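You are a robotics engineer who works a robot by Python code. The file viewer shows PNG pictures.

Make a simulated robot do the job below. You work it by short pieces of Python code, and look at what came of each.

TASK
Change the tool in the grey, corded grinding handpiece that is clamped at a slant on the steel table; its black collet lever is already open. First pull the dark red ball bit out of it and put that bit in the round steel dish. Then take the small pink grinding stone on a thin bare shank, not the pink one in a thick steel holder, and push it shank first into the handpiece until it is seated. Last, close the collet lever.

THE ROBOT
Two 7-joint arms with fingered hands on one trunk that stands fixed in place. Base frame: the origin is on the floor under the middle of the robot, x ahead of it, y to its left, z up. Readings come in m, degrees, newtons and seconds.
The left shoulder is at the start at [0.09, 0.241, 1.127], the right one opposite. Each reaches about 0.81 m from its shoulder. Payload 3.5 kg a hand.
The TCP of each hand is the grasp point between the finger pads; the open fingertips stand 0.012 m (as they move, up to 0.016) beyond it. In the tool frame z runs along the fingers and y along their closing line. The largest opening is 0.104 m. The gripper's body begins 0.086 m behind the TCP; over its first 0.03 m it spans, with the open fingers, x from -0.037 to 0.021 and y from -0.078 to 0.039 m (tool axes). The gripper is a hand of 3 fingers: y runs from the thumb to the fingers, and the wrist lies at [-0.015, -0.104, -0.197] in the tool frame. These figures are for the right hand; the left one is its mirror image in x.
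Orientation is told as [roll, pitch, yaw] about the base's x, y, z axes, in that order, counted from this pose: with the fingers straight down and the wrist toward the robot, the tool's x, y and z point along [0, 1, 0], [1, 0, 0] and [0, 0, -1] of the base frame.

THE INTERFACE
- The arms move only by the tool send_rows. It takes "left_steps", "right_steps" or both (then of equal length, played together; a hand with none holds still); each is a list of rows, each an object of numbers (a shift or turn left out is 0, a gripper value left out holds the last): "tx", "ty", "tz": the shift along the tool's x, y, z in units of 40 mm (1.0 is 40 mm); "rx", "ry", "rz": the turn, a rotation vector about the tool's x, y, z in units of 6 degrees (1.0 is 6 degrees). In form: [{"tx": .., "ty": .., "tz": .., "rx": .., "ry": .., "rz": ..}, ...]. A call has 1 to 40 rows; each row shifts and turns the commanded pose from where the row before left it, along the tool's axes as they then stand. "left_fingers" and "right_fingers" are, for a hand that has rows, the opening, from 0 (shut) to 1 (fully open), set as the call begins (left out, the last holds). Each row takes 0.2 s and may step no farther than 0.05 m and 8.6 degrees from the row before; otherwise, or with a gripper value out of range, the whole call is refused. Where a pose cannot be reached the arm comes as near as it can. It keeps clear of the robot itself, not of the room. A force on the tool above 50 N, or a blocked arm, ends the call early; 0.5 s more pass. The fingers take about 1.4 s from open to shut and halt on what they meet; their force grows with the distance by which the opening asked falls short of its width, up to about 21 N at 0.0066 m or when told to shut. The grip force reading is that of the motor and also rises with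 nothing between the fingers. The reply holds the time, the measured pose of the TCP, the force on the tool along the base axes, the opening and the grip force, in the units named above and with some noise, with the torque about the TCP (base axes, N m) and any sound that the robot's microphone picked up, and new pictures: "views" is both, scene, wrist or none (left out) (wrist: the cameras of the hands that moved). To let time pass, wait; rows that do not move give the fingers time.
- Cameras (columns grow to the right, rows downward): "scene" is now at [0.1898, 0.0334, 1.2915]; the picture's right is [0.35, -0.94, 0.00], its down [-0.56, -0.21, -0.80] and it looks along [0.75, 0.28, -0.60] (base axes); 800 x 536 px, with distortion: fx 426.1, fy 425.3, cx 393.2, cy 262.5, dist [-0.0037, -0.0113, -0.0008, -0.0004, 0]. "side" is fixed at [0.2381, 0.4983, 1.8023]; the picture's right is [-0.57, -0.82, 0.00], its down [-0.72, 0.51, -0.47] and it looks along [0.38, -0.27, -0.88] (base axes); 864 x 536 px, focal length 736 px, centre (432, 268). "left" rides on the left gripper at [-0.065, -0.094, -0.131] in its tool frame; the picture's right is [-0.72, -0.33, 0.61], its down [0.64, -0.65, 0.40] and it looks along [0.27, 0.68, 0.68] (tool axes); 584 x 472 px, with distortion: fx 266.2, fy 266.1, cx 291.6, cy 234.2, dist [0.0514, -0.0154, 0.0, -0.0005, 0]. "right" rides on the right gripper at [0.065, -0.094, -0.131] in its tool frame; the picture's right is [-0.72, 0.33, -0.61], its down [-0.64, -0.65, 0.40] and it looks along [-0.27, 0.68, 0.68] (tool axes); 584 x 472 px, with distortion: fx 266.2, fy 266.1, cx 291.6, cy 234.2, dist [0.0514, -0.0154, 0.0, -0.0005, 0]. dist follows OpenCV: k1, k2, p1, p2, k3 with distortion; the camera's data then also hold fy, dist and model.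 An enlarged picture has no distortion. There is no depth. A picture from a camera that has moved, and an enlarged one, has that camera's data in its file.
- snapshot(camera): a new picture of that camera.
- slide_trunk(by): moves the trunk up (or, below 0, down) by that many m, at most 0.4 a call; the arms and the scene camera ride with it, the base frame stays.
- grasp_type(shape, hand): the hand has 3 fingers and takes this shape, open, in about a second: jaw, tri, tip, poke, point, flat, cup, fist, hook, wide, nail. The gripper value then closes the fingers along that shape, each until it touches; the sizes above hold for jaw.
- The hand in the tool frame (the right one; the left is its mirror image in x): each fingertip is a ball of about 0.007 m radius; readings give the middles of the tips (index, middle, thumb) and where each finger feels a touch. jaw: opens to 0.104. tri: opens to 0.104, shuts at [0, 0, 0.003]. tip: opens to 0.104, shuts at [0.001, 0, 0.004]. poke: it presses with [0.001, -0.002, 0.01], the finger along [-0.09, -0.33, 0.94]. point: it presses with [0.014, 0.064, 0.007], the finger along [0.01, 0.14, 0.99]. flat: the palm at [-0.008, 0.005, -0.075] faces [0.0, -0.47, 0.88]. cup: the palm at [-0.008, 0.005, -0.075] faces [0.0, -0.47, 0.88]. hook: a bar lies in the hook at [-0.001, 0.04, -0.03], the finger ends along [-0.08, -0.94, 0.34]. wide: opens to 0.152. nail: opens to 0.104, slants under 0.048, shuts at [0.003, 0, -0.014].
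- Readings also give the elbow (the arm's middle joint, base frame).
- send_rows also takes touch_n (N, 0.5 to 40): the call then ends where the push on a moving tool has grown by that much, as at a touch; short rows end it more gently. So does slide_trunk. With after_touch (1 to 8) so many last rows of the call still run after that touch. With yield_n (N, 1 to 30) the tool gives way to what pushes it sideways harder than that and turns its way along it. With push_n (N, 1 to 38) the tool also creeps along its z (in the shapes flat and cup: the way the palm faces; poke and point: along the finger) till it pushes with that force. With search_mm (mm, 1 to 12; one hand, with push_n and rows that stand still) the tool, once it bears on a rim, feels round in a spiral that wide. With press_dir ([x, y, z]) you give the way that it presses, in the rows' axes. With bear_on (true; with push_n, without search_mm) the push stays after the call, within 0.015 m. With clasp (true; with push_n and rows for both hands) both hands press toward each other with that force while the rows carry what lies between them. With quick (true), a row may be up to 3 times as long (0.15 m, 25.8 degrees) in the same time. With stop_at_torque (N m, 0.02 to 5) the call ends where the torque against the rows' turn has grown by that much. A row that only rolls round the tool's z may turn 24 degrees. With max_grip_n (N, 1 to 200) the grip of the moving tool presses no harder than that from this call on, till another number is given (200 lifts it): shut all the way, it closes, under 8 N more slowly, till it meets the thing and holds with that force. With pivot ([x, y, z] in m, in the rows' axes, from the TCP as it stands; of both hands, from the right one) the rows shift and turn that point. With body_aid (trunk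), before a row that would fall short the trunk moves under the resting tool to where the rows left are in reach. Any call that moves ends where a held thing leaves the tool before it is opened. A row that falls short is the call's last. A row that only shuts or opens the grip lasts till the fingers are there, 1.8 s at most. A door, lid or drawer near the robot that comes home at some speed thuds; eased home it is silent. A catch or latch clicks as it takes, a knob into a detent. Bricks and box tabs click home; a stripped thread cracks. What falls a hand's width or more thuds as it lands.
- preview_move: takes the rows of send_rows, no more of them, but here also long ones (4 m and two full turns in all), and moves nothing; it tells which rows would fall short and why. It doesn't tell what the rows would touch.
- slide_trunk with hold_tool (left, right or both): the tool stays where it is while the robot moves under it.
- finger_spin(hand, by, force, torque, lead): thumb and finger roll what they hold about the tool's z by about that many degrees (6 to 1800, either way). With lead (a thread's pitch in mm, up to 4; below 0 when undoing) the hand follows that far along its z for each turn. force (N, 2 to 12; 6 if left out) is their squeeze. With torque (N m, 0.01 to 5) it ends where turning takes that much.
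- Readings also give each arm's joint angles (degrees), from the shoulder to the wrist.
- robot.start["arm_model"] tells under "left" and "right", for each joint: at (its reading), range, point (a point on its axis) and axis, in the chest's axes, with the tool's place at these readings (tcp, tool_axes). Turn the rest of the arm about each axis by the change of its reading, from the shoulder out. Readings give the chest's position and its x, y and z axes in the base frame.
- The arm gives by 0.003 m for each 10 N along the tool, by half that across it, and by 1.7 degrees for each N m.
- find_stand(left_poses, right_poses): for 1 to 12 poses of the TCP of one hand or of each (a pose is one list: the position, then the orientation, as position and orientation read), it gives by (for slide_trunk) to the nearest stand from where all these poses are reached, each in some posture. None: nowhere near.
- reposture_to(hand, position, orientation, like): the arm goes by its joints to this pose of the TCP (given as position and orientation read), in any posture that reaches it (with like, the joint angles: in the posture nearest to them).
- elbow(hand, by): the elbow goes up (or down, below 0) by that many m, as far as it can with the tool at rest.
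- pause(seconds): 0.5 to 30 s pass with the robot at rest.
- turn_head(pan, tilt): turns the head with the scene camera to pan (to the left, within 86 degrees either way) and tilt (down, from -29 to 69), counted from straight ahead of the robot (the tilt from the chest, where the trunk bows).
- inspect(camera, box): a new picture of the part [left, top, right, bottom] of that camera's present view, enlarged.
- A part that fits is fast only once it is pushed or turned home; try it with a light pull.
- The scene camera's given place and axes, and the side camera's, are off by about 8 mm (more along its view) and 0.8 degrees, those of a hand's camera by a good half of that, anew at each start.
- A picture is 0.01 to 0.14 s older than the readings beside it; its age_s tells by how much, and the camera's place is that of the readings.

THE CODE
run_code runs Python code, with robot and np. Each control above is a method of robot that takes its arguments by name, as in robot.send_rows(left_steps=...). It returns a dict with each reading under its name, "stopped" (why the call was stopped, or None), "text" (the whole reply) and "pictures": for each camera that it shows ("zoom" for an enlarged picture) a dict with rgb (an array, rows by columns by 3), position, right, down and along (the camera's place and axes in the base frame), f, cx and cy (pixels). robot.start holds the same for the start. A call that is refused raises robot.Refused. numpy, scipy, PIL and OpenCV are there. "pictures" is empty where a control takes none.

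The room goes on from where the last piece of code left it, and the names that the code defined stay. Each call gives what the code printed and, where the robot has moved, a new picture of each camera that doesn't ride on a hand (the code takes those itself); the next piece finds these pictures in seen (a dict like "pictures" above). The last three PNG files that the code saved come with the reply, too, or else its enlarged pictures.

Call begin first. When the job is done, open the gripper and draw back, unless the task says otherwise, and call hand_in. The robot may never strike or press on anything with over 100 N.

Request:
begin()

```text
The code runs in /workdir/runs/start0.
t: 0.0
left_position: [0.3535, 0.4007, 1.1364]
left_orientation: [0.1, 0.0, 0.0]
left_wrist_force: [0.4, -0.4, -0.4]
left_ft_torque: [0.03, 0.0, -0.01]
left_opening: 0.1038
left_grip_force: 0.0
left_shape: jaw
left_fingertips: [[-0.0055, 0.0581, 0.0029], [0.0118, 0.0586, 0.0042], [0.0002, -0.059, 0.0023]]
left_joint angles: [28.1, 84.6, 38.5, 126.1, 96.8, -107.6, 34.5]
left_elbow: [0.111, 0.5426, 1.1218]
right_position: [0.5216, 0.0622, 1.1816]
right_orientation: [-0.1, 0.0, 0.0]
right_wrist_force: [-0.3, 0.9, -0.5]
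right_ft_torque: [-0.01, -0.02, -0.02]
right_opening: 0.1036
right_grip_force: 0.0
right_shape: jaw
right_fingertips: [[0.0067, 0.0577, 0.0027], [-0.0117, 0.0586, 0.0033], [-0.0001, -0.0593, 0.0008]]
right_joint angles: [129.0, -1.9, -75.7, 71.6, -103.6, 100.7, -109.0]
right_elbow: [0.3527, -0.2017, 1.2733]
trunk travel left (down, up): [-0.225, 0.529]
chest position: [0.0701, 0.0, 1.1313]
chest axes: [[0.9807, 0.0, -0.1953], [0.0, 1.0, 0.0], [0.1953, 0.0, 0.9807]]
head pan, tilt: [20.5, 37.1]
at 0 s; pictures: scene, side
```

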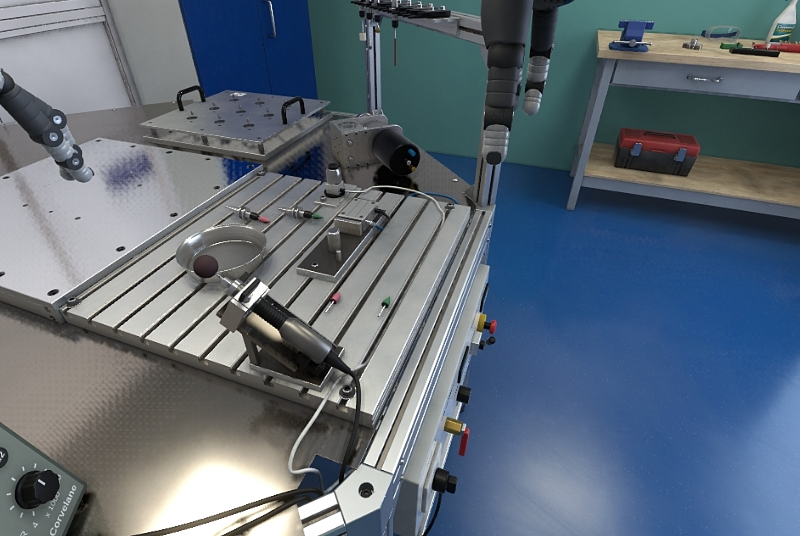

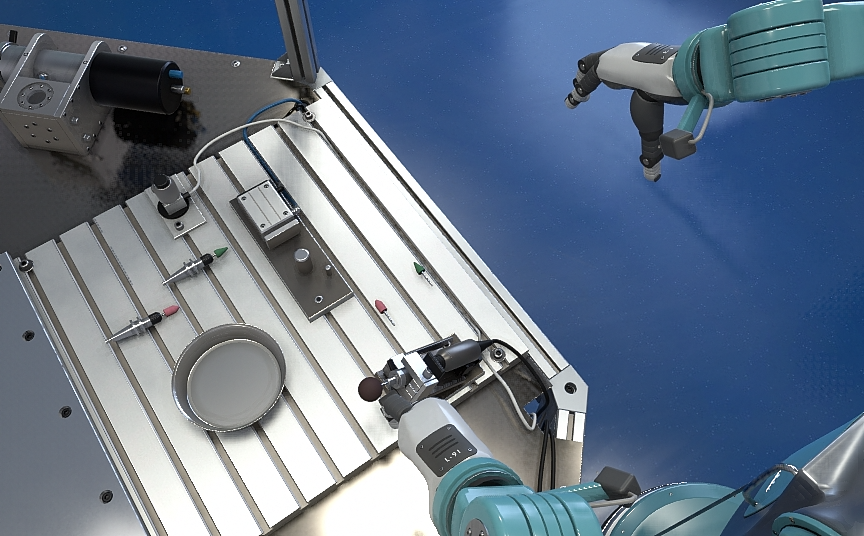

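```python
import numpy as np, cv2, json
from PIL import Image
print(robot.start.keys())
print(robot.start['arm_model'])
for k,v in robot.start['pictures'].items():
    print(k,{a:b for a,b in v.items() if a!='rgb'})
r=robot.inspect(camera='scene',box=[180,240,380,400])
Image.fromarray(r['pictures']['zoom']['rgb']).save('a.png')
print({a:b for a,b in r['pictures']['zoom'].items() if a!='rgb'})
r=robot.inspect(camera='side',box=[340,310,520,440])
Image.fromarray(r['pictures']['zoom']['rgb']).save('b.png')
r=robot.inspect(camera='side',box=[350,245,460,340])
Image.fromarray(r['pictures']['zoom']['rgb']).save('c.png')
print(r['text'])
```

```text
dict_keys(['stopped', 'text', 't', 'left_position', 'left_orientation', 'left_wrist_force', 'left_ft_torque', 'left_opening', 'left_grip_force', 'left_shape', 'left_fingertips', 'left_joint angles', 'left_elbow', 'right_position', 'right_orientation', 'right_wrist_force', 'right_ft_torque', 'right_opening', 'right_grip_force', 'right_shape', 'right_fingertips', 'right_joint angles', 'right_elbow', 'trunk travel left (down, up)', 'chest position', 'chest axes', 'head pan, tilt', 'pictures', 'arm_model'])
{'left': {'at': [28.08, 84.61, 38.45, 126.14, 96.77, -107.65, 34.52], 'range': [[-66.0, 170.0], [-23.0, 147.0], [-147.0, 147.0], [2.0, 144.0], [-164.0, 164.0], [-115.0, 115.0], [-172.0, 172.0]], 'point': [[0.02, 0.1735, 0.0], [0.02, 0.2405, 0.0], [0.024, 0.3306, -0.0075], [0.0448, 0.5425, 0.0013], [0.079, 0.5185, 0.0851], [0.1352, 0.4162, 0.2342], [0.1762, 0.4162, 0.1976]], 'axis': [[0.0, -1.0, 0.0], [0.8823, 0.0, 0.4708], [-0.0442, -0.9956, 0.0828], [0.9157, -0.0735, -0.3951], [-0.2966, 0.5399, -0.7877], [-0.3773, -0.824, -0.4228], [-0.7461, 0.0, 0.6658]], 'slides': [False, False, False, False, False, False, False], 'tcp': [0.2761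, 0.4011, 0.0611], 'tool_axes': [[0.0, 1.0, -0.0001], [0.9808, 0.0, 0.1952], [0.1952, -0.0001, -0.9808]]}, 'right': {'at': [128.97, -1.87, -75.71, 71.6, -103.62, 100.66, -108.98], 'range': [[-66.0, 170.0], [-23.0, 147.0], [-147.0, 147.0], [2.0, 144.0], [-164.0, 164.0], [-115.0, 115.0], [-172.0, 172.0]], 'point': [[0.02, -0.1735, 0.0], [0.02, -0.2405, 0.0], [0.0903, -0.2376, 0.0569], [0.2492, -0.2029, 0.1945], [0.2787, -0.128, 0.2423], [0.2928, 0.0479, 0.3108], [0.3338, 0.0479, 0.2742]], 'axis': [[0.0, -1.0, 0.0], [0.6289, 0.0, -0.7775], [0.777, 0.0326, 0.6286], [-0.6032, -0.2468, 0.7584], [0.0747, 0.9293, 0.3617], [-0.6296, 0.3252, -0.7055], [0.7461, 0.0001, -0.6658]], 'slides': [False, False, False, False, False, False, False], 'tcp': [0.4337, 0.0631, 0.1377], 'tool_axes': [[-0.0001, 1.0, 0.0], [0.9808, 0.0001, 0.1952], [0.1952, 0.0001, -0.9808]]}}
scene {'position': array([0.1898, 0.0334, 1.2915]), 'right': array([ 0.3505, -0.9366,  0.    ]), 'down': array([-0.5649, -0.2114, -0.7977]), 'along': array([ 0.7471,  0.2796, -0.6031]), 'f': 426.1, 'cx': 393.2, 'cy': 262.5, 'fy': 425.3, 'dist': array([-0.0037, -0.0113, -0.0008, -0.0004,  0.    ]), 'model': 'radial', 'age_s': 0.041}
right {'position': array([0.4291, 0.1281, 1.3123]), 'right': array([ 0.3256, -0.7192,  0.6138]), 'down': array([-0.6524, -0.6408, -0.4047]), 'along': array([ 0.6843, -0.2687, -0.6778]), 'f': 266.2, 'cx': 291.6, 'cy': 234.2, 'fy': 266.1, 'dist': array([ 0.0514, -0.0154,  0.    , -0.0005,  0.    ]), 'model': 'radial', 'age_s': 0.024}
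left {'position': array([0.2603, 0.3361, 1.2688]), 'right': array([-0.3269, -0.719 , -0.6133]), 'down': array([-0.6531,  0.641 , -0.4033]), 'along': array([ 0.683 ,  0.2687, -0.6791]), 'f': 266.2, 'cx': 291.6, 'cy': 234.2, 'fy': 266.1, 'dist': array([ 0.0514, -0.0154,  0.    , -0.0005,  0.    ]), 'model': 'radial', 'age_s': 0.027}
side {'position': array([0.2381, 0.4983, 1.8023]), 'right': array([-0.5743, -0.8187,  0.    ]), 'down': array([-0.7242,  0.508 , -0.4664]), 'along': array([ 0.3818, -0.2678, -0.8846]), 'f': 736.3, 'cx': 432.0, 'cy': 268.0, 'age_s': 0.085}
{'position': array([0.1898, 0.0334, 1.2915]), 'right': array([ 0.3505, -0.9366,  0.    ]), 'down': array([-0.5649, -0.2114, -0.7977]), 'along': array([ 0.7471,  0.2796, -0.6031]), 'f': 1424.5, 'cx': 779.2, 'cy': 75.3, 'age_s': 0.041}
5.64 times; it has an f, cx and cy of its own
at 0 s; pictures: a.png, b.png, c.png
```

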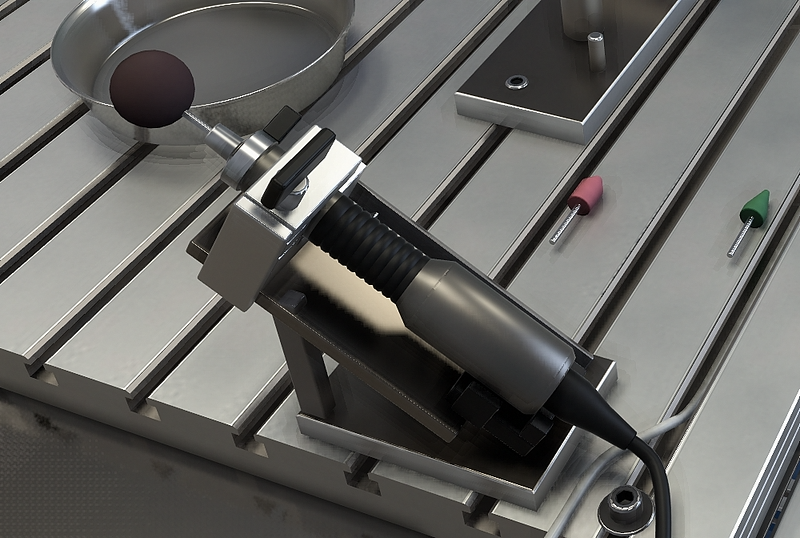

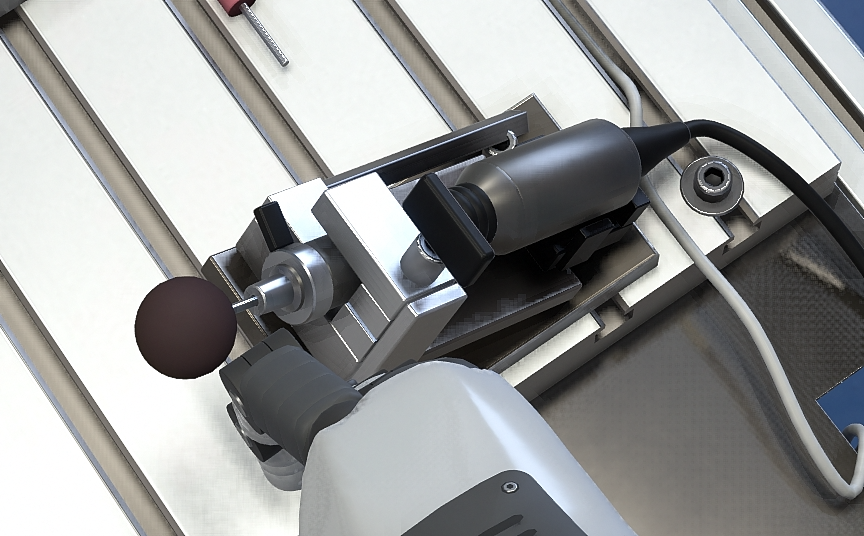

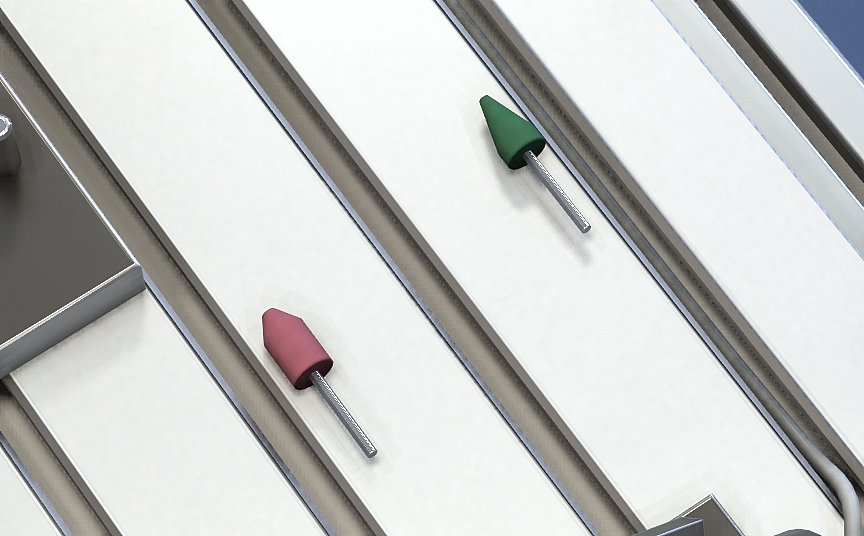

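```python
from scipy.spatial.transform import Rotation as Rot
from scipy.optimize import least_squares
np.set_printoptions(precision=4,suppress=True,linewidth=150)
P={}
def save(p,name):
    Image.fromarray(p['rgb']).save(name+'.png'); P[name]=p; return p
def snap(cam,name):
    r=robot.snapshot(camera=cam); return save(r['pictures'][cam],name)
def zoom(cam,box,name):
    r=robot.inspect(camera=cam,box=[int(b) for b in box]); return save(r['pictures']['zoom'],name)
def Kof(p):
    return np.array([[p['f'],0,p['cx']],[0,p.get('fy',p['f']),p['cy']],[0,0,1.]])
def ray(p,uv):
    if isinstance(p,str): p=P[p]
    if 'dist' in p:
        n=cv2.undistortPoints(np.array([[uv]],float),Kof(p),np.array(p['dist'],float))[0,0]
    else:
        n=np.array([(uv[0]-p['cx'])/p['f'],(uv[1]-p['cy'])/p.get('fy',p['f'])])
    d=n[0]*p['right']+n[1]*p['down']+p['along']
    return np.array(p['position']),d/np.linalg.norm(d)
def proj(p,X):
    if isinstance(p,str): p=P[p]
    X=np.atleast_2d(X)-p['position']
    c=np.stack([X@p['right'],X@p['down'],X@p['along']],1)
    uv,_=cv2.projectPoints(c,np.zeros(3),np.zeros(3),Kof(p),np.array(p.get('dist',np.zeros(5)),float))
    return uv[:,0].squeeze()
def tri(*obs):
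    A=np.zeros((3,3));b=np.zeros(3);R=[]
    for p,uv in obs:
        o,d=ray(p,uv);M=np.eye(3)-np.outer(d,d);A+=M;b+=M@o;R.append((o,M))
    X=np.linalg.solve(A,b)
    return X,[round(float(np.linalg.norm(M@(X-o))),4) for o,M in R]
def onz(p,uv,z):
    o,d=ray(p,uv);return o+d*(z-o[2])/d[2]
for k in ['scene','side','left','right']: P[k+'0']=robot.start['pictures'][k]
zoom('scene',[180,240,380,400],'s1');zoom('side',[340,310,520,440],'d1');zoom('side',[350,245,460,340],'d2')
print('ball',tri(('s1',(152,89)),('d1',(186,328))))
print('nose',tri(('s1',(212,132)),('d1',(254,301))))
print('tail',tri(('s1',(634,443)),('d1',(690,129))))
print('pink tip',tri(('s1',(597,178)),('d2',(268,312))))
print('pink end',tri(('s1',(553,242)),('d2',(373,454))))
print('green end',tri(('s1',(731,254)),('d2',(586,229))))
print('lever?',tri(('s1',(288,110)),('d1',(266,207))))
print('dish',tri(('scene0',(222,252)),('side0',(229,378))))
snap('left','l0');snap('right','r0')
zoom('left',[200,150,480,400],'l1')
```

```text
ball (array([0.5049, 0.3994, 0.9673]), [0.0029, 0.0029])
nose (array([0.5052, 0.3769, 0.9526]), [0.0027, 0.0027])
tail (array([0.5042, 0.2083, 0.847 ]), [0.0035, 0.0035])
pink tip (array([0.6595, 0.3029, 0.8264]), [0.0034, 0.0034])
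pink end (array([0.6111, 0.3023, 0.826 ]), [0.003, 0.003])
green end (array([0.6329, 0.221 , 0.8258]), [0.0027, 0.0027])
lever? (array([0.5271, 0.3583, 0.9525]), [0.0032, 0.0032])
dish (array([0.6649, 0.5341, 0.8495]), [0.0045, 0.0045])
at 0 s; pictures: l0.png, r0.png, l1.png
```

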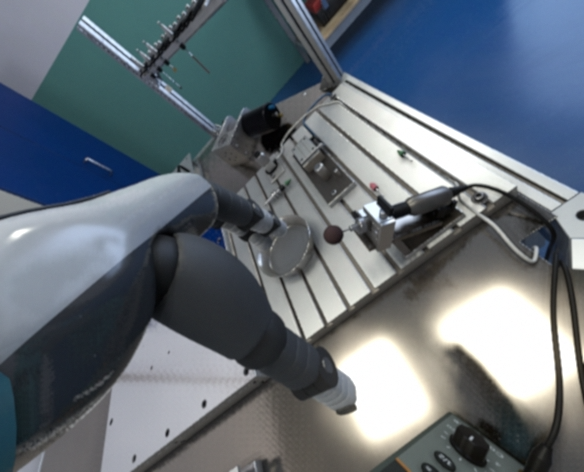

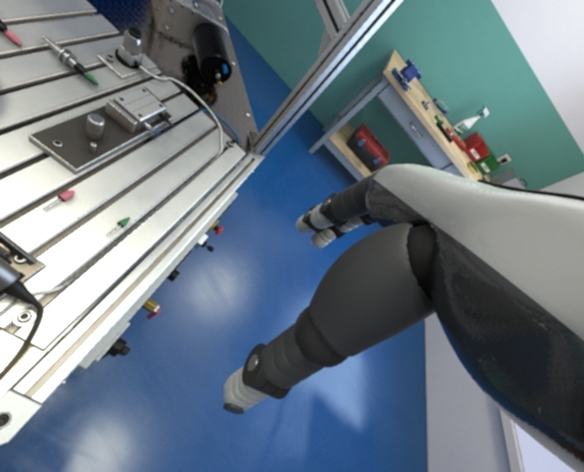

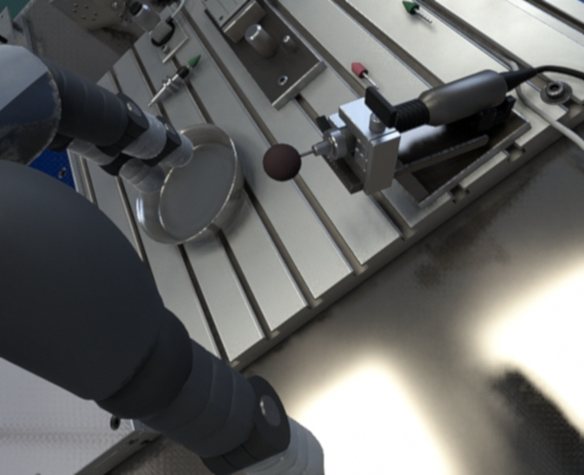

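```python
R0=np.array([[0,1,0],[1,0,0],[0,0,-1.]]).T
def RofO(o): return Rot.from_euler('xyz',o,degrees=True).as_matrix()@R0
def OofR(R): return Rot.from_matrix(R@R0.T).as_euler('xyz',degrees=True)
S={'r':robot.start}
def upd(r):
    if 'left_position' in r or 'right_position' in r:
        d=dict(S['r']);d.update(r);S['r']=d
    return r
def pose(h):
    r=S['r'];return np.array(r[h+'_position']),RofO(r[h+'_orientation'])
def brief(r,h):
    print(h,'t',r.get('t'),'stop',r.get('stopped'),'p',r[h+'_position'],'o',r[h+'_orientation'],'F',r[h+'_wrist_force'],'T',r[h+'_ft_torque'],'open',r[h+'_opening'],'grip',r[h+'_grip_force'])
def mkrows(p0,Ra,p1,Rb,step=0.03,ang=6.,n=None):
    rv=Rot.from_matrix(Ra.T@Rb).as_rotvec()
    if n is None: n=int(max(1,np.ceil(np.linalg.norm(p1-p0)/step),np.ceil(np.degrees(np.linalg.norm(rv))/ang)))
    rows=[];R=Ra.copy();dR=Rot.from_rotvec(rv/n).as_matrix()
    for i in range(n):
        t=R.T@(p1-p0)/n/0.04; w=np.degrees(rv/n)/6
        rows.append(dict(tx=float(t[0]),ty=float(t[1]),tz=float(t[2]),rx=float(w[0]),ry=float(w[1]),rz=float(w[2])))
        R=R@dR
    return rows
def toR(o,h):
    if o is None: return pose(h)[1]
    o=np.array(o,float)
    return o if o.shape==(3,3) else RofO(o)
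def prev(h,p,o=None,**k):
    p0,Ra=pose(h)
    r=robot.preview_move(**{h+'_steps':mkrows(p0,Ra,np.array(p,float),toR(o,h),**k)})
    print(r['text']);return r
def go(h,p,o=None,step=0.03,ang=6.,n=None,fingers=None,quiet=False,**kw):
    p0,Ra=pose(h)
    rows=mkrows(p0,Ra,np.array(p,float),toR(o,h),step,ang,n)
    a={h+'_steps':rows}
    if fingers is not None:a[h+'_fingers']=fingers
    r=upd(robot.send_rows(**a,**kw))
    if not quiet: brief(r,h)
    return r
r=upd(robot.turn_head(pan=55,tilt=35));save(r['pictures']['scene'],'h1');print(r['text'])
r=upd(robot.turn_head(pan=35,tilt=10));save(r['pictures']['scene'],'h2')
r=upd(robot.turn_head(pan=40,tilt=38));save(r['pictures']['scene'],'h3')
prev('left',[0.60,0.47,1.10],[0,0,-90])
prev('right',[0.58,0.17,1.05],[0,0,90])
```

```text
t: 1.4
left_position: [0.3535, 0.4007, 1.1364]
left_orientation: [0.1, 0.0, 0.0]
left_wrist_force: [-0.7, 0.8, -0.3]
left_ft_torque: [-0.01, 0.04, -0.02]
left_opening: 0.1038
left_grip_force: 0.1
left_shape: jaw
left_fingertips: [[-0.0055, 0.0581, 0.0029], [0.0118, 0.0586, 0.0042], [0.0002, -0.059, 0.0023]]
left_joint angles: [28.1, 84.6, 38.5, 126.1, 96.8, -107.6, 34.5]
left_elbow: [0.111, 0.5426, 1.1218]
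right_position: [0.5216, 0.0622, 1.1817]
right_orientation: [-0.1, 0.0, 0.0]
right_wrist_force: [-0.8, 1.0, 0.4]
right_ft_torque: [0.03, -0.01, -0.01]
right_opening: 0.1036
right_grip_force: 0.0
right_shape: jaw
right_fingertips: [[0.0067, 0.0577, 0.0027], [-0.0117, 0.0586, 0.0033], [-0.0001, -0.0593, 0.0008]]
right_joint angles: [129.0, -1.9, -75.7, 71.6, -103.6, 100.7, -109.0]
right_elbow: [0.3527, -0.2017, 1.2733]
trunk travel left (down, up): [-0.225, 0.529]
chest position: [0.0701, 0.0, 1.1313]
chest axes: [[0.9807, 0.0, -0.1953], [0.0, 1.0, 0.0], [0.1953, 0.0, 0.9807]]
head pan, tilt: [54.9, 35.0]
left hand would fall short: row 14, 15, 16 (row 14: the arm is stretched; short by 0.014 m and 4.0 degrees; no clear posture reaches the last pose from here; with body_aid the robot looks for a place from which the rows are in reach)
left fingertips at the last pose, as now bent (base frame): [[0.594, 0.413, 1.097], [0.611, 0.412, 1.096], [0.6, 0.53, 1.098]]
right hand would fall short: row 11, 12, 13, 14, 15, 16 (row 11: joint 7 at its end (1 is at the shoulder); short by 0.009 m and 4.0 degrees; no clear posture reaches the last pose from here; it does with the tool turned by [21.0, -21.0, 0.0] degrees about the base axes; with body_aid the robot looks for a place from which the rows are in reach)
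right fingertips at the last pose, as now bent (base frame): [[0.575, 0.229, 1.047], [0.592, 0.23, 1.046], [0.581, 0.112, 1.048]]
at 4 s; pictures: scene, side, h1.png, h2.png, h3.png
```

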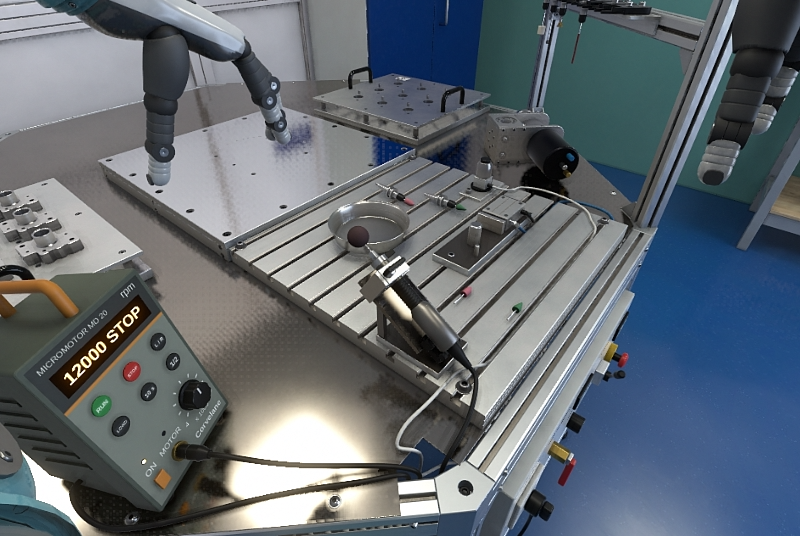

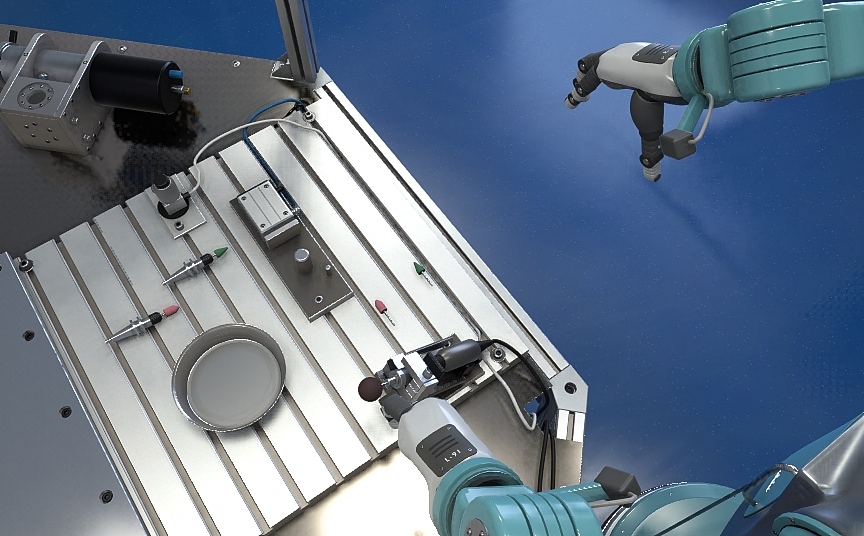

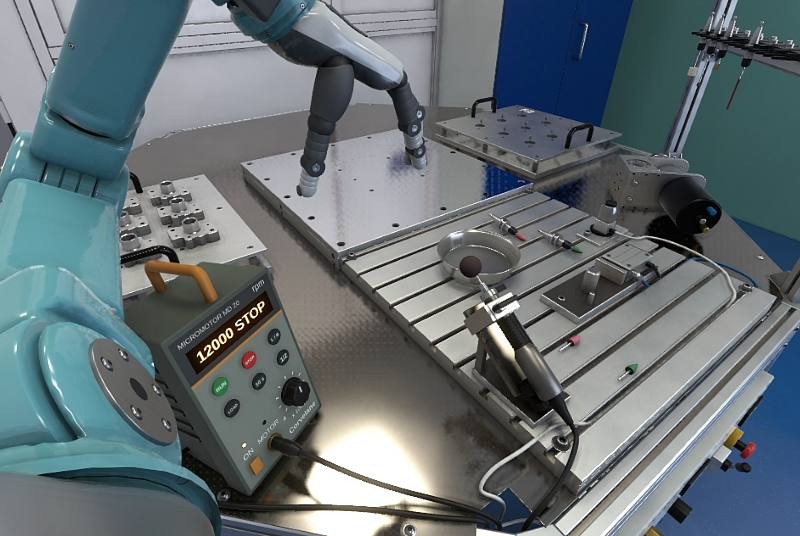

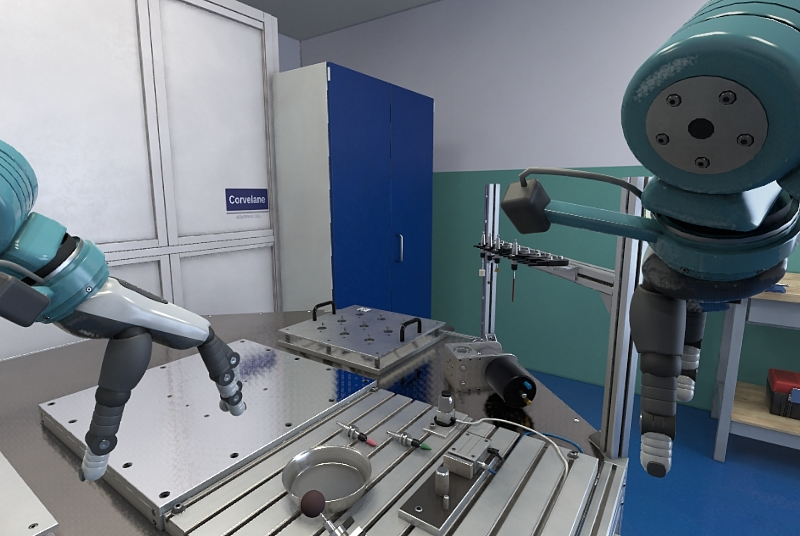

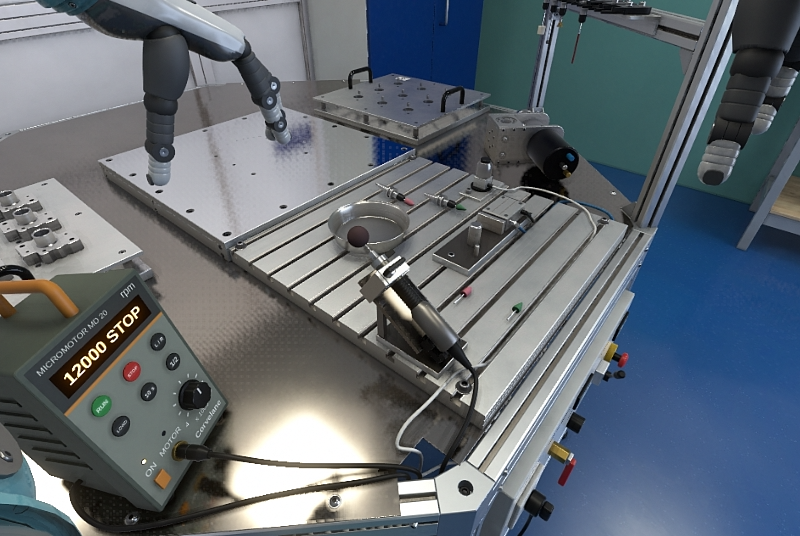

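```python
AM=robot.start['arm_model']
def fk(h,q,r=None):
    r=r or S['r']
    m=AM[h];T=np.eye(4);pts=[]
    for i in range(7):
        a=np.array(m['axis'][i]);p=np.array(m['point'][i])
        pts.append((T@np.r_[p,1])[:3])
        R=Rot.from_rotvec(a/np.linalg.norm(a)*np.radians(q[i]-m['at'][i])).as_matrix()
        Ti=np.eye(4);Ti[:3,:3]=R;Ti[:3,3]=p-R@p;T=T@Ti
    C=np.array(r['chest axes']).T;c=np.array(r['chest position'])
    tcp=(T@np.r_[m['tcp'],1])[:3];Rt=T[:3,:3]@np.array(m['tool_axes']).T
    return C@tcp+c,C@Rt,np.array([C@p+c for p in pts])
for h in ['left','right']:
    a,b,c=fk(h,S['r'][h+'_joint angles']);print(a,OofR(b));print(c)
def ik(h,p,o,q0=None,r=None,w=2e-4):
    R=toR(o,h);rg=np.array(AM[h]['range']);q0=np.array(q0 if q0 is not None else S['r'][h+'_joint angles'],float)
    def f(q):
        a,b,_=fk(h,q,r);return np.r_[a-p,0.2*Rot.from_matrix(b@R.T).as_rotvec(),w*np.radians(q-q0)]
    s=least_squares(f,np.clip(q0,rg[:,0]+1.1,rg[:,1]-1.1),bounds=(rg[:,0]+1,rg[:,1]-1))
    return s.x.round(1),round(float(np.linalg.norm(s.fun[:6])),4),fk(h,s.x,r)[2][3].round(3)
for nm,p,o in [('ball',[.505,.4,.967],[32,0,0]),('ball0',[.505,.4,.967],[0,0,0]),('dish',[.66,.53,.85],[0,0,0]),('stone',[.648,.303,.826],[0,0,-90]),('stone',[.648,.303,.826],[0,0,90]),('ball-90',[.505,.4,.967],[0,0,-90])]:
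    print(nm,ik('left',p,o),ik('right',p,o))
    print(robot.find_stand(left_poses=[list(p)+list(o)])['text'])
```

```text
[0.3529 0.401  1.1377] [-0.0733 -0.0851 -0.0296]
[[0.0897 0.1735 1.1274]
 [0.0897 0.2405 1.1274]
 [0.0922 0.3306 1.1192]
 [0.1143 0.5425 1.1238]
 [0.1641 0.5186 1.1994]
 [0.2482 0.4164 1.3348]
 [0.2814 0.4163 1.291 ]]
[0.522  0.0632 1.1818] [-0.0411  0.0087  0.0369]
[[ 0.0897 -0.1735  1.1274]
 [ 0.0897 -0.2405  1.1274]
 [ 0.1697 -0.2376  1.1695]
 [ 0.3524 -0.2027  1.2735]
 [ 0.3906 -0.1278  1.3146]
 [ 0.4177  0.0481  1.3791]
 [ 0.4507  0.0481  1.3352]]
ball (array([  51.8,   55.1,  -25.5,  125.2,   27.9, -108. ,   18.5]), 0.0, array([0.228, 0.481, 1.005])) (array([  95.4,  -22. ,  -90. ,   64.8, -139.7,   49.5,  -67.9]), 0.0822, array([ 0.357, -0.101,  1.1  ]))
by: 0.0
ball0 (array([ 39.3,  61.8,  -3.4, 115.6,  59.3, -90.8,  23.9]), 0.0, array([0.183, 0.505, 1.014])) (array([ 101.7,  -22. ,  -90. ,   66.9, -130.7,   62. ,  -85.2]), 0.1445, array([ 0.359, -0.101,  1.129]))
by: 0.0
dish (array([ 68.2,  40.4, -14.7,  41.9,  48. , -65.4, -22.8]), 0.0, array([0.301, 0.43 , 1.023])) (array([  82.7,  -22. ,  -90. ,   50.1, -155.2,   37.4,  -86.9]), 0.2842, array([ 0.345, -0.101,  1.042]))
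by: -0.2
stone (array([  85.6,   17.9,  -19.5,   11.3,   59.2,  -91.4, -104.4]), 0.0155, array([0.376, 0.324, 1.075])) (array([  89.3,  -22. ,  -90. ,   44.1, -120.7,   77.4,  -26.3]), 0.2045, array([ 0.353, -0.101,  1.071]))
by: -0.2
stone (array([  73.5,   10.8,  -41.1,   47.2,    4.3, -108.5,  101.8]), 0.0, array([0.365, 0.278, 1.007])) (array([  95.8,  -22. , -118.2,   44.3, -101.1,   14.8, -171. ]), 0.1336, array([ 0.357, -0.104,  1.088]))
by: -0.2
ball-90 (array([  68.9,   51.7,  -22.1,   70.8,   94.9, -114. ,  -73.5]), 0.0, array([0.269, 0.471, 1.045])) (array([108.2, -22. , -90. ,  61.6, -93.8,  80. , -10.6]), 0.2305, array([ 0.357, -0.101,  1.16 ]))
by: -0.1
at 4 s; pictures: scene, side
```

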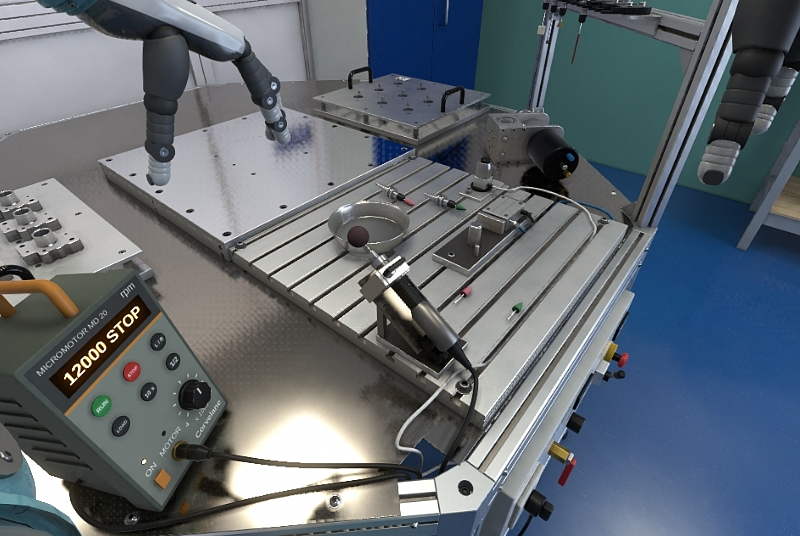

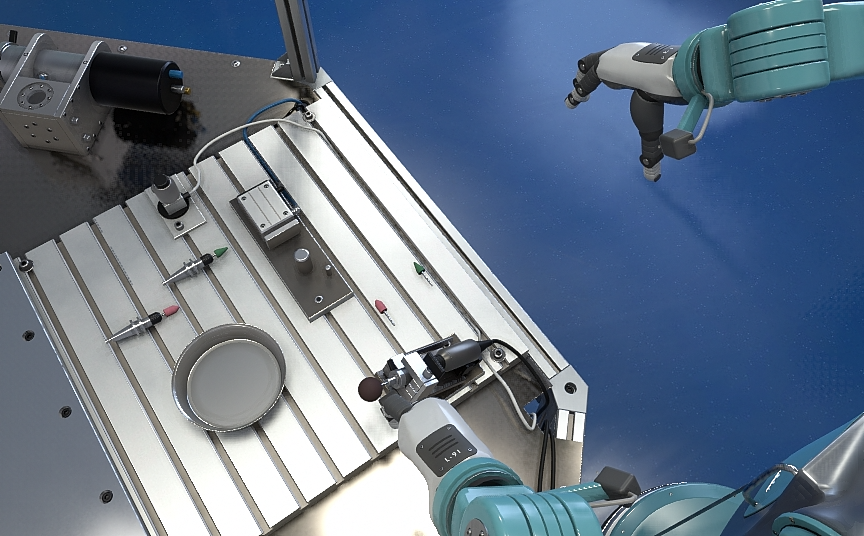

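```python
print('knob',tri(('l0',(470,438)),('h3',(197,392)),('scene0',(39,489))))
print(tri(('h1',(250,489)),('h3',(161,513))))
for uv in [(250,495),(320,420)]:
    print(onz('h1',uv,0.79))
for z in [0.9,0.95,1.0]:
    print(z,[onz('h1',uv,z) for uv in [(268,266),(175,343),(150,266),(205,278)]])
print('ball',tri(('s1',(152,89)),('d1',(186,328)),('l1',(282,161))))
print('pinkend',tri(('s1',(553,242)),('d2',(373,454)),('r0',(44,209))))
for k in ['h1','h3','scene0']: print(P[k]['position'])
r=upd(robot.turn_head(pan=75,tilt=45));save(r['pictures']['scene'],'h4')
r=upd(robot.turn_head(pan=10,tilt=65));save(r['pictures']['scene'],'h5')
r=upd(robot.turn_head(pan=40,tilt=38))
```

```text
knob (array([0.2523, 0.4162, 0.8764]), [0.0046, 0.0008, 0.0042])
(array([0.1626, 0.3541, 0.8354]), [0.0034, 0.0034])
[0.1628 0.3783 0.79  ]
[0.2756 0.4216 0.79  ]
0.9 [array([0.3108, 0.6476, 0.9   ]), array([0.1497, 0.5537, 0.9   ]), array([0.156, 0.756, 0.9  ]), array([0.2194, 0.6727, 0.9   ])]
0.95 [array([0.2913, 0.5756, 0.95  ]), array([0.1505, 0.4936, 0.95  ]), array([0.156 , 0.6703, 0.95  ]), array([0.2114, 0.5976, 0.95  ])]
1.0 [array([0.2717, 0.5037, 1.    ]), array([0.1513, 0.4335, 1.    ]), array([0.156 , 0.5846, 1.    ]), array([0.2034, 0.5225, 1.    ])]
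ball (array([0.5048, 0.3983, 0.9679]), [0.0035, 0.0024, 0.0018])
pinkend (array([0.6111, 0.3034, 0.8274]), [0.0034, 0.0031, 0.0025])
[0.1561 0.0791 1.295 ]
[0.1731 0.0607 1.2899]
[0.1898 0.0334 1.2915]
at 9 s; pictures: scene, side, h4.png, h5.png
```

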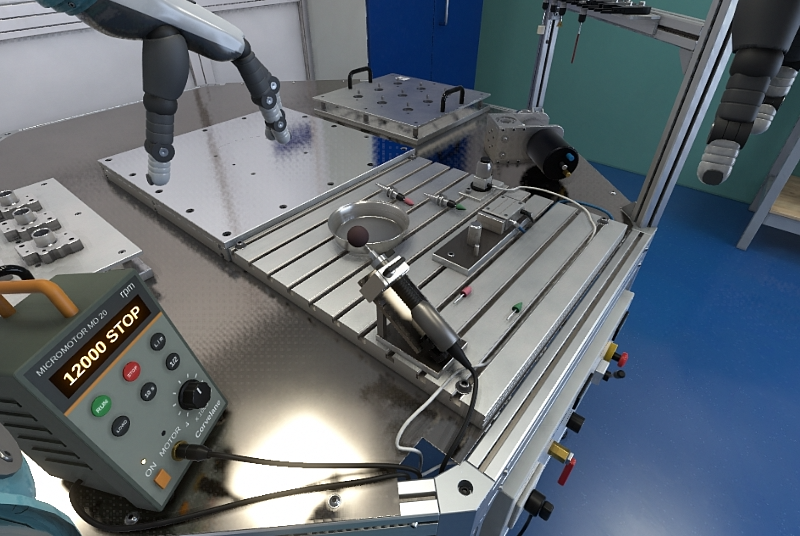

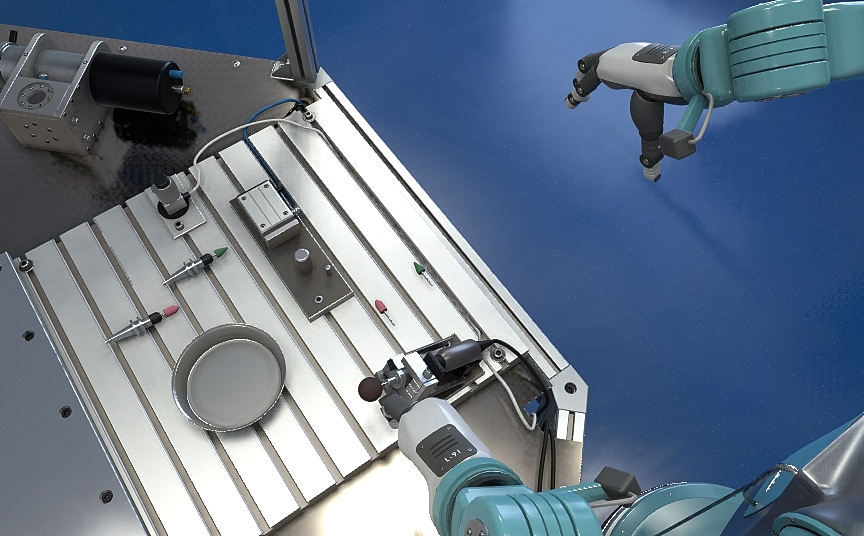

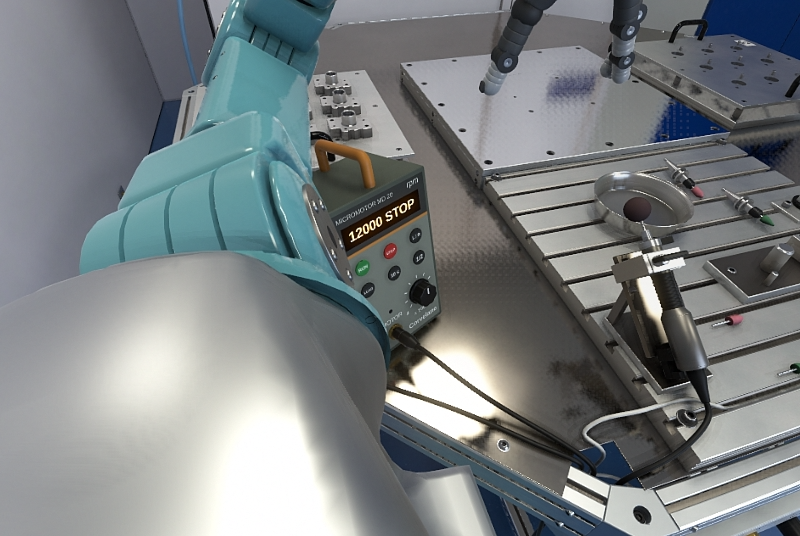

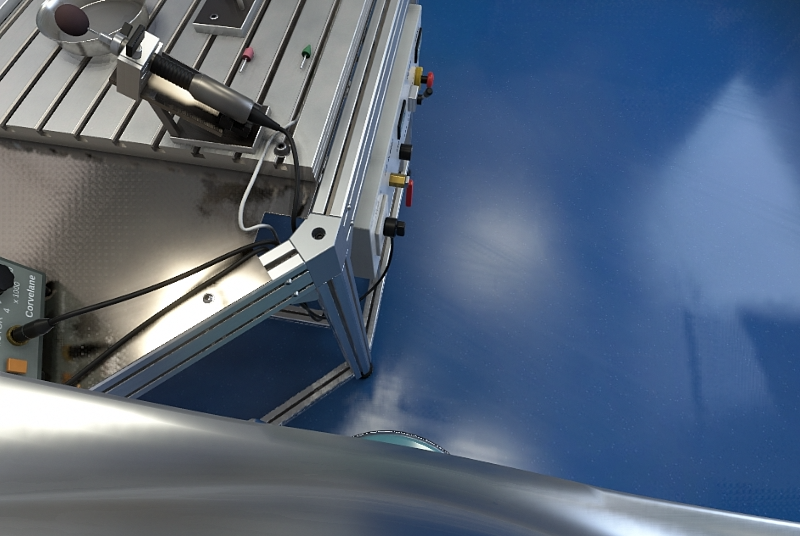

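```python
print('corner',tri(('h1',(268,266)),('h3',(134,270)),('h4',(424,167))))
print('handle base',tri(('h1',(211,301)),('h3',(69,313)),('h4',(369,187))))
print('run',tri(('h1',(220,387)),('h3',(101,406)),('h4',(362,268))))
print('stop',tri(('h1',(249,360)),('h3',(132,371)),('h4',(391,251))))
print('knob',tri(('h1',(296,391)),('h3',(197,392)),('h4',(425,292))))
print(P['h4']['position'])
r=upd(robot.slide_trunk(by=0.06));print(r['text'])
```

```text
corner (array([0.2567, 0.4524, 1.0344]), [0.0016, 0.0009, 0.0011])
handle base (array([0.1923, 0.4284, 1.0372]), [0.001, 0.0023, 0.0013])
run (array([0.1729, 0.3897, 0.9657]), [0.0004, 0.0009, 0.0005])
stop (array([0.2069, 0.4023, 0.97  ]), [0.0005, 0.0008, 0.0006])
knob (array([0.2462, 0.3961, 0.8997]), [0.0015, 0.0015, 0.001])
[0.1238 0.0857 1.2788]
t: 9.8
left_position: [0.3537, 0.4012, 1.1958]
left_orientation: [0.1, 0.1, 0.0]
left_wrist_force: [0.2, -0.5, -0.9]
left_ft_torque: [-0.01, -0.01, 0.02]
left_opening: 0.1038
left_grip_force: 0.1
left_shape: jaw
left_fingertips: [[-0.0055, 0.0581, 0.0029], [0.0118, 0.0586, 0.0042], [0.0002, -0.059, 0.0023]]
left_joint angles: [33.8, 86.8, 24.8, 124.0, 95.1, -103.1, 33.6]
left_elbow: [0.0941, 0.5417, 1.1972]
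right_position: [0.5236, 0.0623, 1.2397]
right_orientation: [-0.1, 0.1, 0.0]
right_wrist_force: [0.5, -0.4, 0.5]
right_ft_torque: [0.01, 0.03, 0.0]
right_opening: 0.1036
right_grip_force: 0.1
right_shape: jaw
right_fingertips: [[0.0067, 0.0577, 0.0027], [-0.0117, 0.0586, 0.0033], [-0.0001, -0.0593, 0.0008]]
right_joint angles: [128.9, -2.3, -82.8, 66.7, -98.5, 94.4, -111.7]
right_elbow: [0.3255, -0.2033, 1.349]
trunk travel left (down, up): [-0.285, 0.469]
chest position: [0.0515, 0.0005, 1.1919]
chest axes: [[0.9902, 0.0, -0.1396], [0.0, 1.0, -0.0001], [0.1396, 0.0001, 0.9902]]
head pan, tilt: [39.9, 38.0]
at 10 s; pictures: scene, side
```

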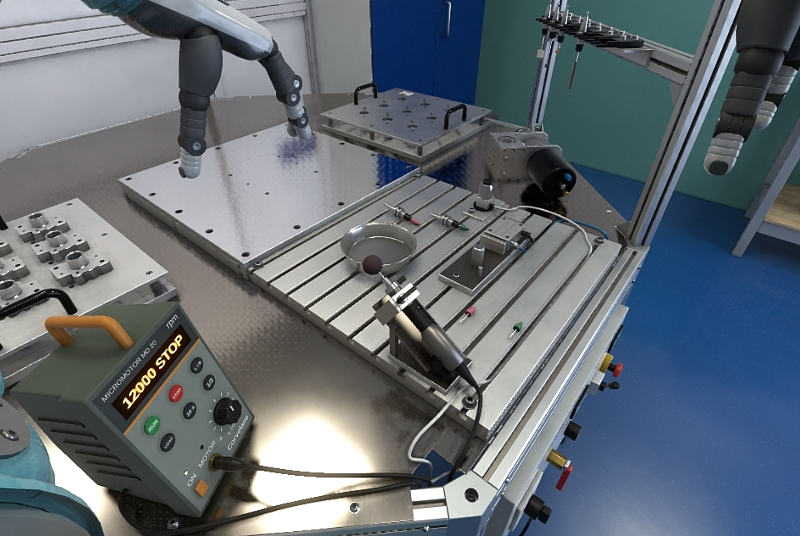

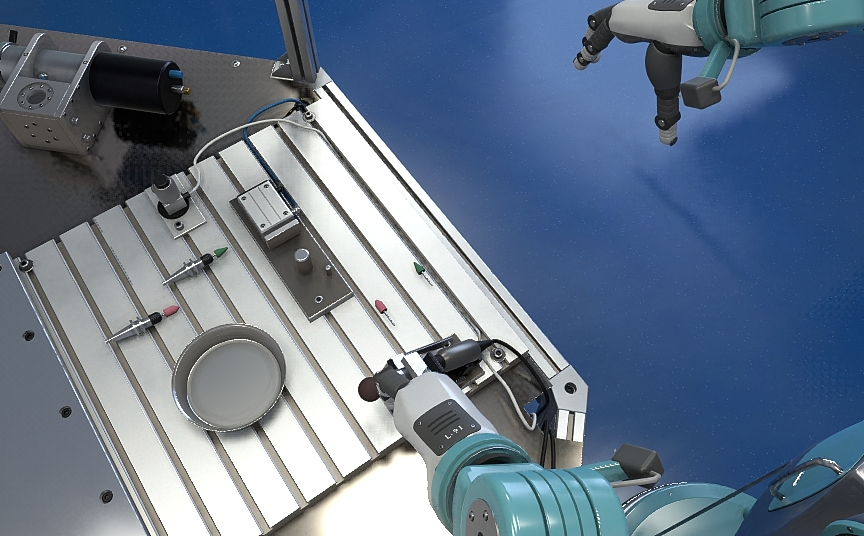

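```python
save(seen['scene'],'h6')
print('corner',tri(('h1',(268,266)),('h3',(134,270)),('h4',(424,167)),('h6',(177,303))))
print('corner2',tri(('h1',(170,347)),('h3',(14,377)),('h6',(92,402))))
print('handle base',tri(('h1',(211,301)),('h3',(69,313)),('h4',(369,187)),('h6',(127,344))))
print('handle base2',tri(('h1',(160,290)),('h4',(324,166)),('h6',(66,343))))
print('handle top',tri(('h1',(200,273)),('h3',(51,288)),('h4',(362,157)),('h6',(108,322))))
print('handle top2',tri(('h1',(152,266)),('h4',(319,145)),('h6',(52,323))))
print('run',tri(('h1',(220,387)),('h3',(101,406)),('h4',(362,268)),('h6',(152,426))))
print('knob',tri(('h1',(296,391)),('h3',(197,392)),('h4',(425,292)),('h6',(230,410)),('l0',(470,438))))
print('ball',tri(('s1',(152,89)),('d1',(186,328)),('l1',(282,161)),('h6',(372,264))))
```

```text
corner (array([0.2572, 0.4565, 1.0319]), [0.0018, 0.0006, 0.0015, 0.0019])
corner2 (array([0.1451, 0.3795, 1.046 ]), [0.0034, 0.0023, 0.002])
handle base (array([0.1941, 0.4433, 1.0273]), [0.002, 0.0021, 0.0019, 0.0017])
handle base2 (array([0.1564, 0.5067, 1.0166]), [0.002, 0.0012, 0.0014])
handle top (array([0.1939, 0.4693, 1.044 ]), [0.0012, 0.0004, 0.0009, 0.0012])
handle top2 (array([0.157 , 0.535 , 1.0282]), [0.0009, 0.0001, 0.0009])
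run (array([0.1729, 0.3952, 0.9605]), [0.0008, 0.0008, 0.0011, 0.0014])
knob (array([0.2531, 0.4166, 0.8743]), [0.0027, 0.002, 0.0017, 0.0015, 0.0038])
ball (array([0.5046, 0.3984, 0.9672]), [0.0031, 0.0029, 0.0022, 0.0017])
at 10 s; pictures: h6.png
```

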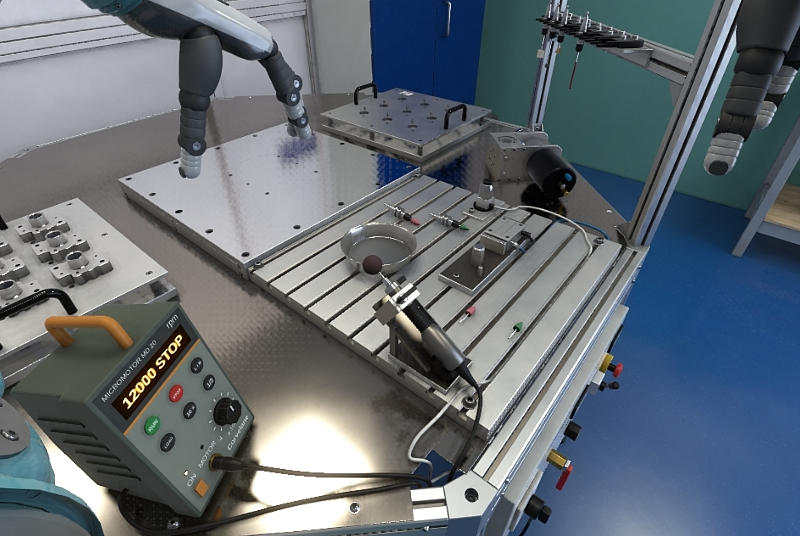

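```python
def chest(s):
    a=np.radians(11.26-54*s)
    return {'chest position':[0.0701-0.31*s,0,1.1313+s],'chest axes':[[np.cos(a),0,-np.sin(a)],[0,1,0],[np.sin(a),0,np.cos(a)]]}
cA=np.array([0.14,0.375]);cu=np.array([0.112,0.07]);cu/=np.linalg.norm(cu);cv=np.array([-cu[1],cu[0]])
def boxd(X):
    u=(X[:,:2]-cA)@cu;v=(X[:,:2]-cA)@cv
    du=np.maximum(np.maximum(-u,u-0.145),0);dv=np.maximum(np.maximum(-v,v-0.17),0);dz=np.maximum(X[:,2]-1.05,0)
    return np.sqrt(du**2+dv**2+dz**2).min()
def clear(q,r=None):
    pts=fk('left',q,r)[2];t=np.linspace(0,1,15)[:,None]
    X=np.vstack([pts[i]*(1-t)+pts[i+1]*t for i in range(1,6)])
    return round(float(boxd(X)),3)
def ikup(p,o,s=None,ez=1.25,q0=None):
    h='left';r=chest(s) if s is not None else S['r']
    R=toR(o,h);rg=np.array(AM[h]['range']);q0=np.array(q0 if q0 is not None else S['r'][h+'_joint angles'],float)
    def f(q):
        a,b,c=fk(h,q,r);return np.r_[a-p,0.2*Rot.from_matrix(b@R.T).as_rotvec(),0.02*(c[3][2]-ez)]
    x=least_squares(f,np.clip(q0,rg[:,0]+2.1,rg[:,1]-2.1),bounds=(rg[:,0]+2,rg[:,1]-2),max_nfev=60)
    return x.x.round(0),round(float(np.linalg.norm(x.fun[:6])),4),fk(h,x.x,r)[2][3].round(3),clear(x.x,r)
print(clear(S['r']['left_joint angles']),clear(robot.start['left_joint angles'],robot.start))
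for s in [0.06,0,-0.06]:
  print('trunk',s)
  for nm,p,o in [('ball',[.505,.4,.967],[32,0,0]),('ball0',[.505,.4,.967],[0,0,0]),('dish',[.66,.53,.85],[0,0,0]),('dish',[.66,.53,.85],[15,-20,0]),('stone',[.648,.303,.826],[0,0,-90]),('stone',[.648,.303,.826],RofO([0,-20,0])@Rot.from_euler('z',90,degrees=True).as_matrix()),('stone',[.648,.303,.826],[0,0,90])]:
    print(nm,np.round(OofR(toR(o,'left'))),ikup(p,o,s))
```

```text
0.141 0.072
trunk 0.06
ball [32.  0.  0.] (array([ 125.,   63., -132.,  120.,   42.,  -74.,   59.]), 0.0001, array([0.221, 0.498, 1.242]), 0.159)
ball0 [0. 0. 0.] (array([ 134.,   77., -136.,  112.,   68.,  -48.,   43.]), 0.0002, array([0.152, 0.531, 1.223]), 0.146)
dish [0. 0. 0.] (array([ 76.,  33., -22.,  11.,  56., -49., -39.]), 0.0047, array([0.321, 0.396, 1.116]), 0.103)
dish [ 15. -20.   0.] (array([  95.,   53., -130.,   61.,   -1.,  -14.,  105.]), 0.0001, array([0.268, 0.469, 1.158]), 0.101)
stone [  0.   0. -90.] (array([  78.,   19.,  -48.,   11.,   88.,  -80., -107.]), 0.036, array([0.353, 0.319, 1.109]), 0.147)
stone [ 20.   0. -90.] (array([  87.,   30., -118.,   30.,  162.,  -58., -123.]), 0.0001, array([0.338, 0.368, 1.122]), 0.133)
stone [ 0.  0. 90.] (array([ 78.,  -1., -38.,  10.,  -1., -84., 103.]), 0.0027, array([0.362, 0.217, 1.106]), 0.174)
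trunk 0
ball [32.  0.  0.] (array([ 150.,   61., -145.,  125.,   53.,  -74.,   57.]), 0.0, array([0.214, 0.496, 1.233]), 0.124)
ball0 [0. 0. 0.] (array([ 158.,   80., -145.,  116.,   76.,  -57.,   38.]), 0.0001, array([0.148, 0.534, 1.173]), 0.101)
dish [0. 0. 0.] (array([ 109.,   48., -138.,   42.,  144.,  -33.,  -27.]), 0.0001, array([0.307, 0.452, 1.136]), 0.091)
dish [ 15. -20.   0.] (array([ 117.,   58., -145.,   75.,   11.,  -17.,   96.]), 0.0, array([0.263, 0.488, 1.153]), 0.097)
stone [  0.   0. -90.] (array([  88.,   21.,  -62.,   11.,  100.,  -87., -104.]), 0.0155, array([0.376, 0.324, 1.076]), 0.122)
stone [ 20.   0. -90.] (array([ 105.,   40., -128.,   54.,  162.,  -50., -116.]), 0.0001, array([0.337, 0.415, 1.127]), 0.106)
stone [ 0.  0. 90.] (array([ 105.,   13., -129.,   47.,   88.,  -84.,  125.]), 0.0001, array([0.389, 0.289, 1.127]), 0.145)
trunk -0.06
ball [32.  0.  0.] (array([ -3., 130.,  17., 127.,  67., -65.,  56.]), 0.0, array([0.195, 0.465, 1.25 ]), 0.098)
ball0 [0. 0. 0.] (array([ 13., 128.,  -5., 117., 103., -35.,  32.]), 0.0, array([0.142, 0.479, 1.25 ]), 0.1)
dish [0. 0. 0.] (array([ 120.,   58., -125.,   55.,  117.,  -41.,  -11.]), 0.0003, array([0.288, 0.482, 1.099]), 0.044)
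dish [ 15. -20.   0.] (array([ 134.,   66., -145.,   85.,   35.,  -21.,   66.]), 0.0, array([0.241, 0.509, 1.113]), 0.045)
stone [  0.   0. -90.] (array([ 107.,   25., -128.,   22.,  162.,  -86., -103.]), 0.0004, array([0.391, 0.348, 1.059]), 0.11)
stone [ 20.   0. -90.] (array([ 122.,   44., -136.,   66.,  162.,  -49., -111.]), 0.0001, array([0.335, 0.435, 1.117]), 0.083)
stone [ 0.  0. 90.] (array([ 123.,   14., -143.,   61.,  102.,  -82.,  128.]), 0.0002, array([0.397, 0.295, 1.139]), 0.127)
at 10 s; pictures: none, as the robot has not moved
```

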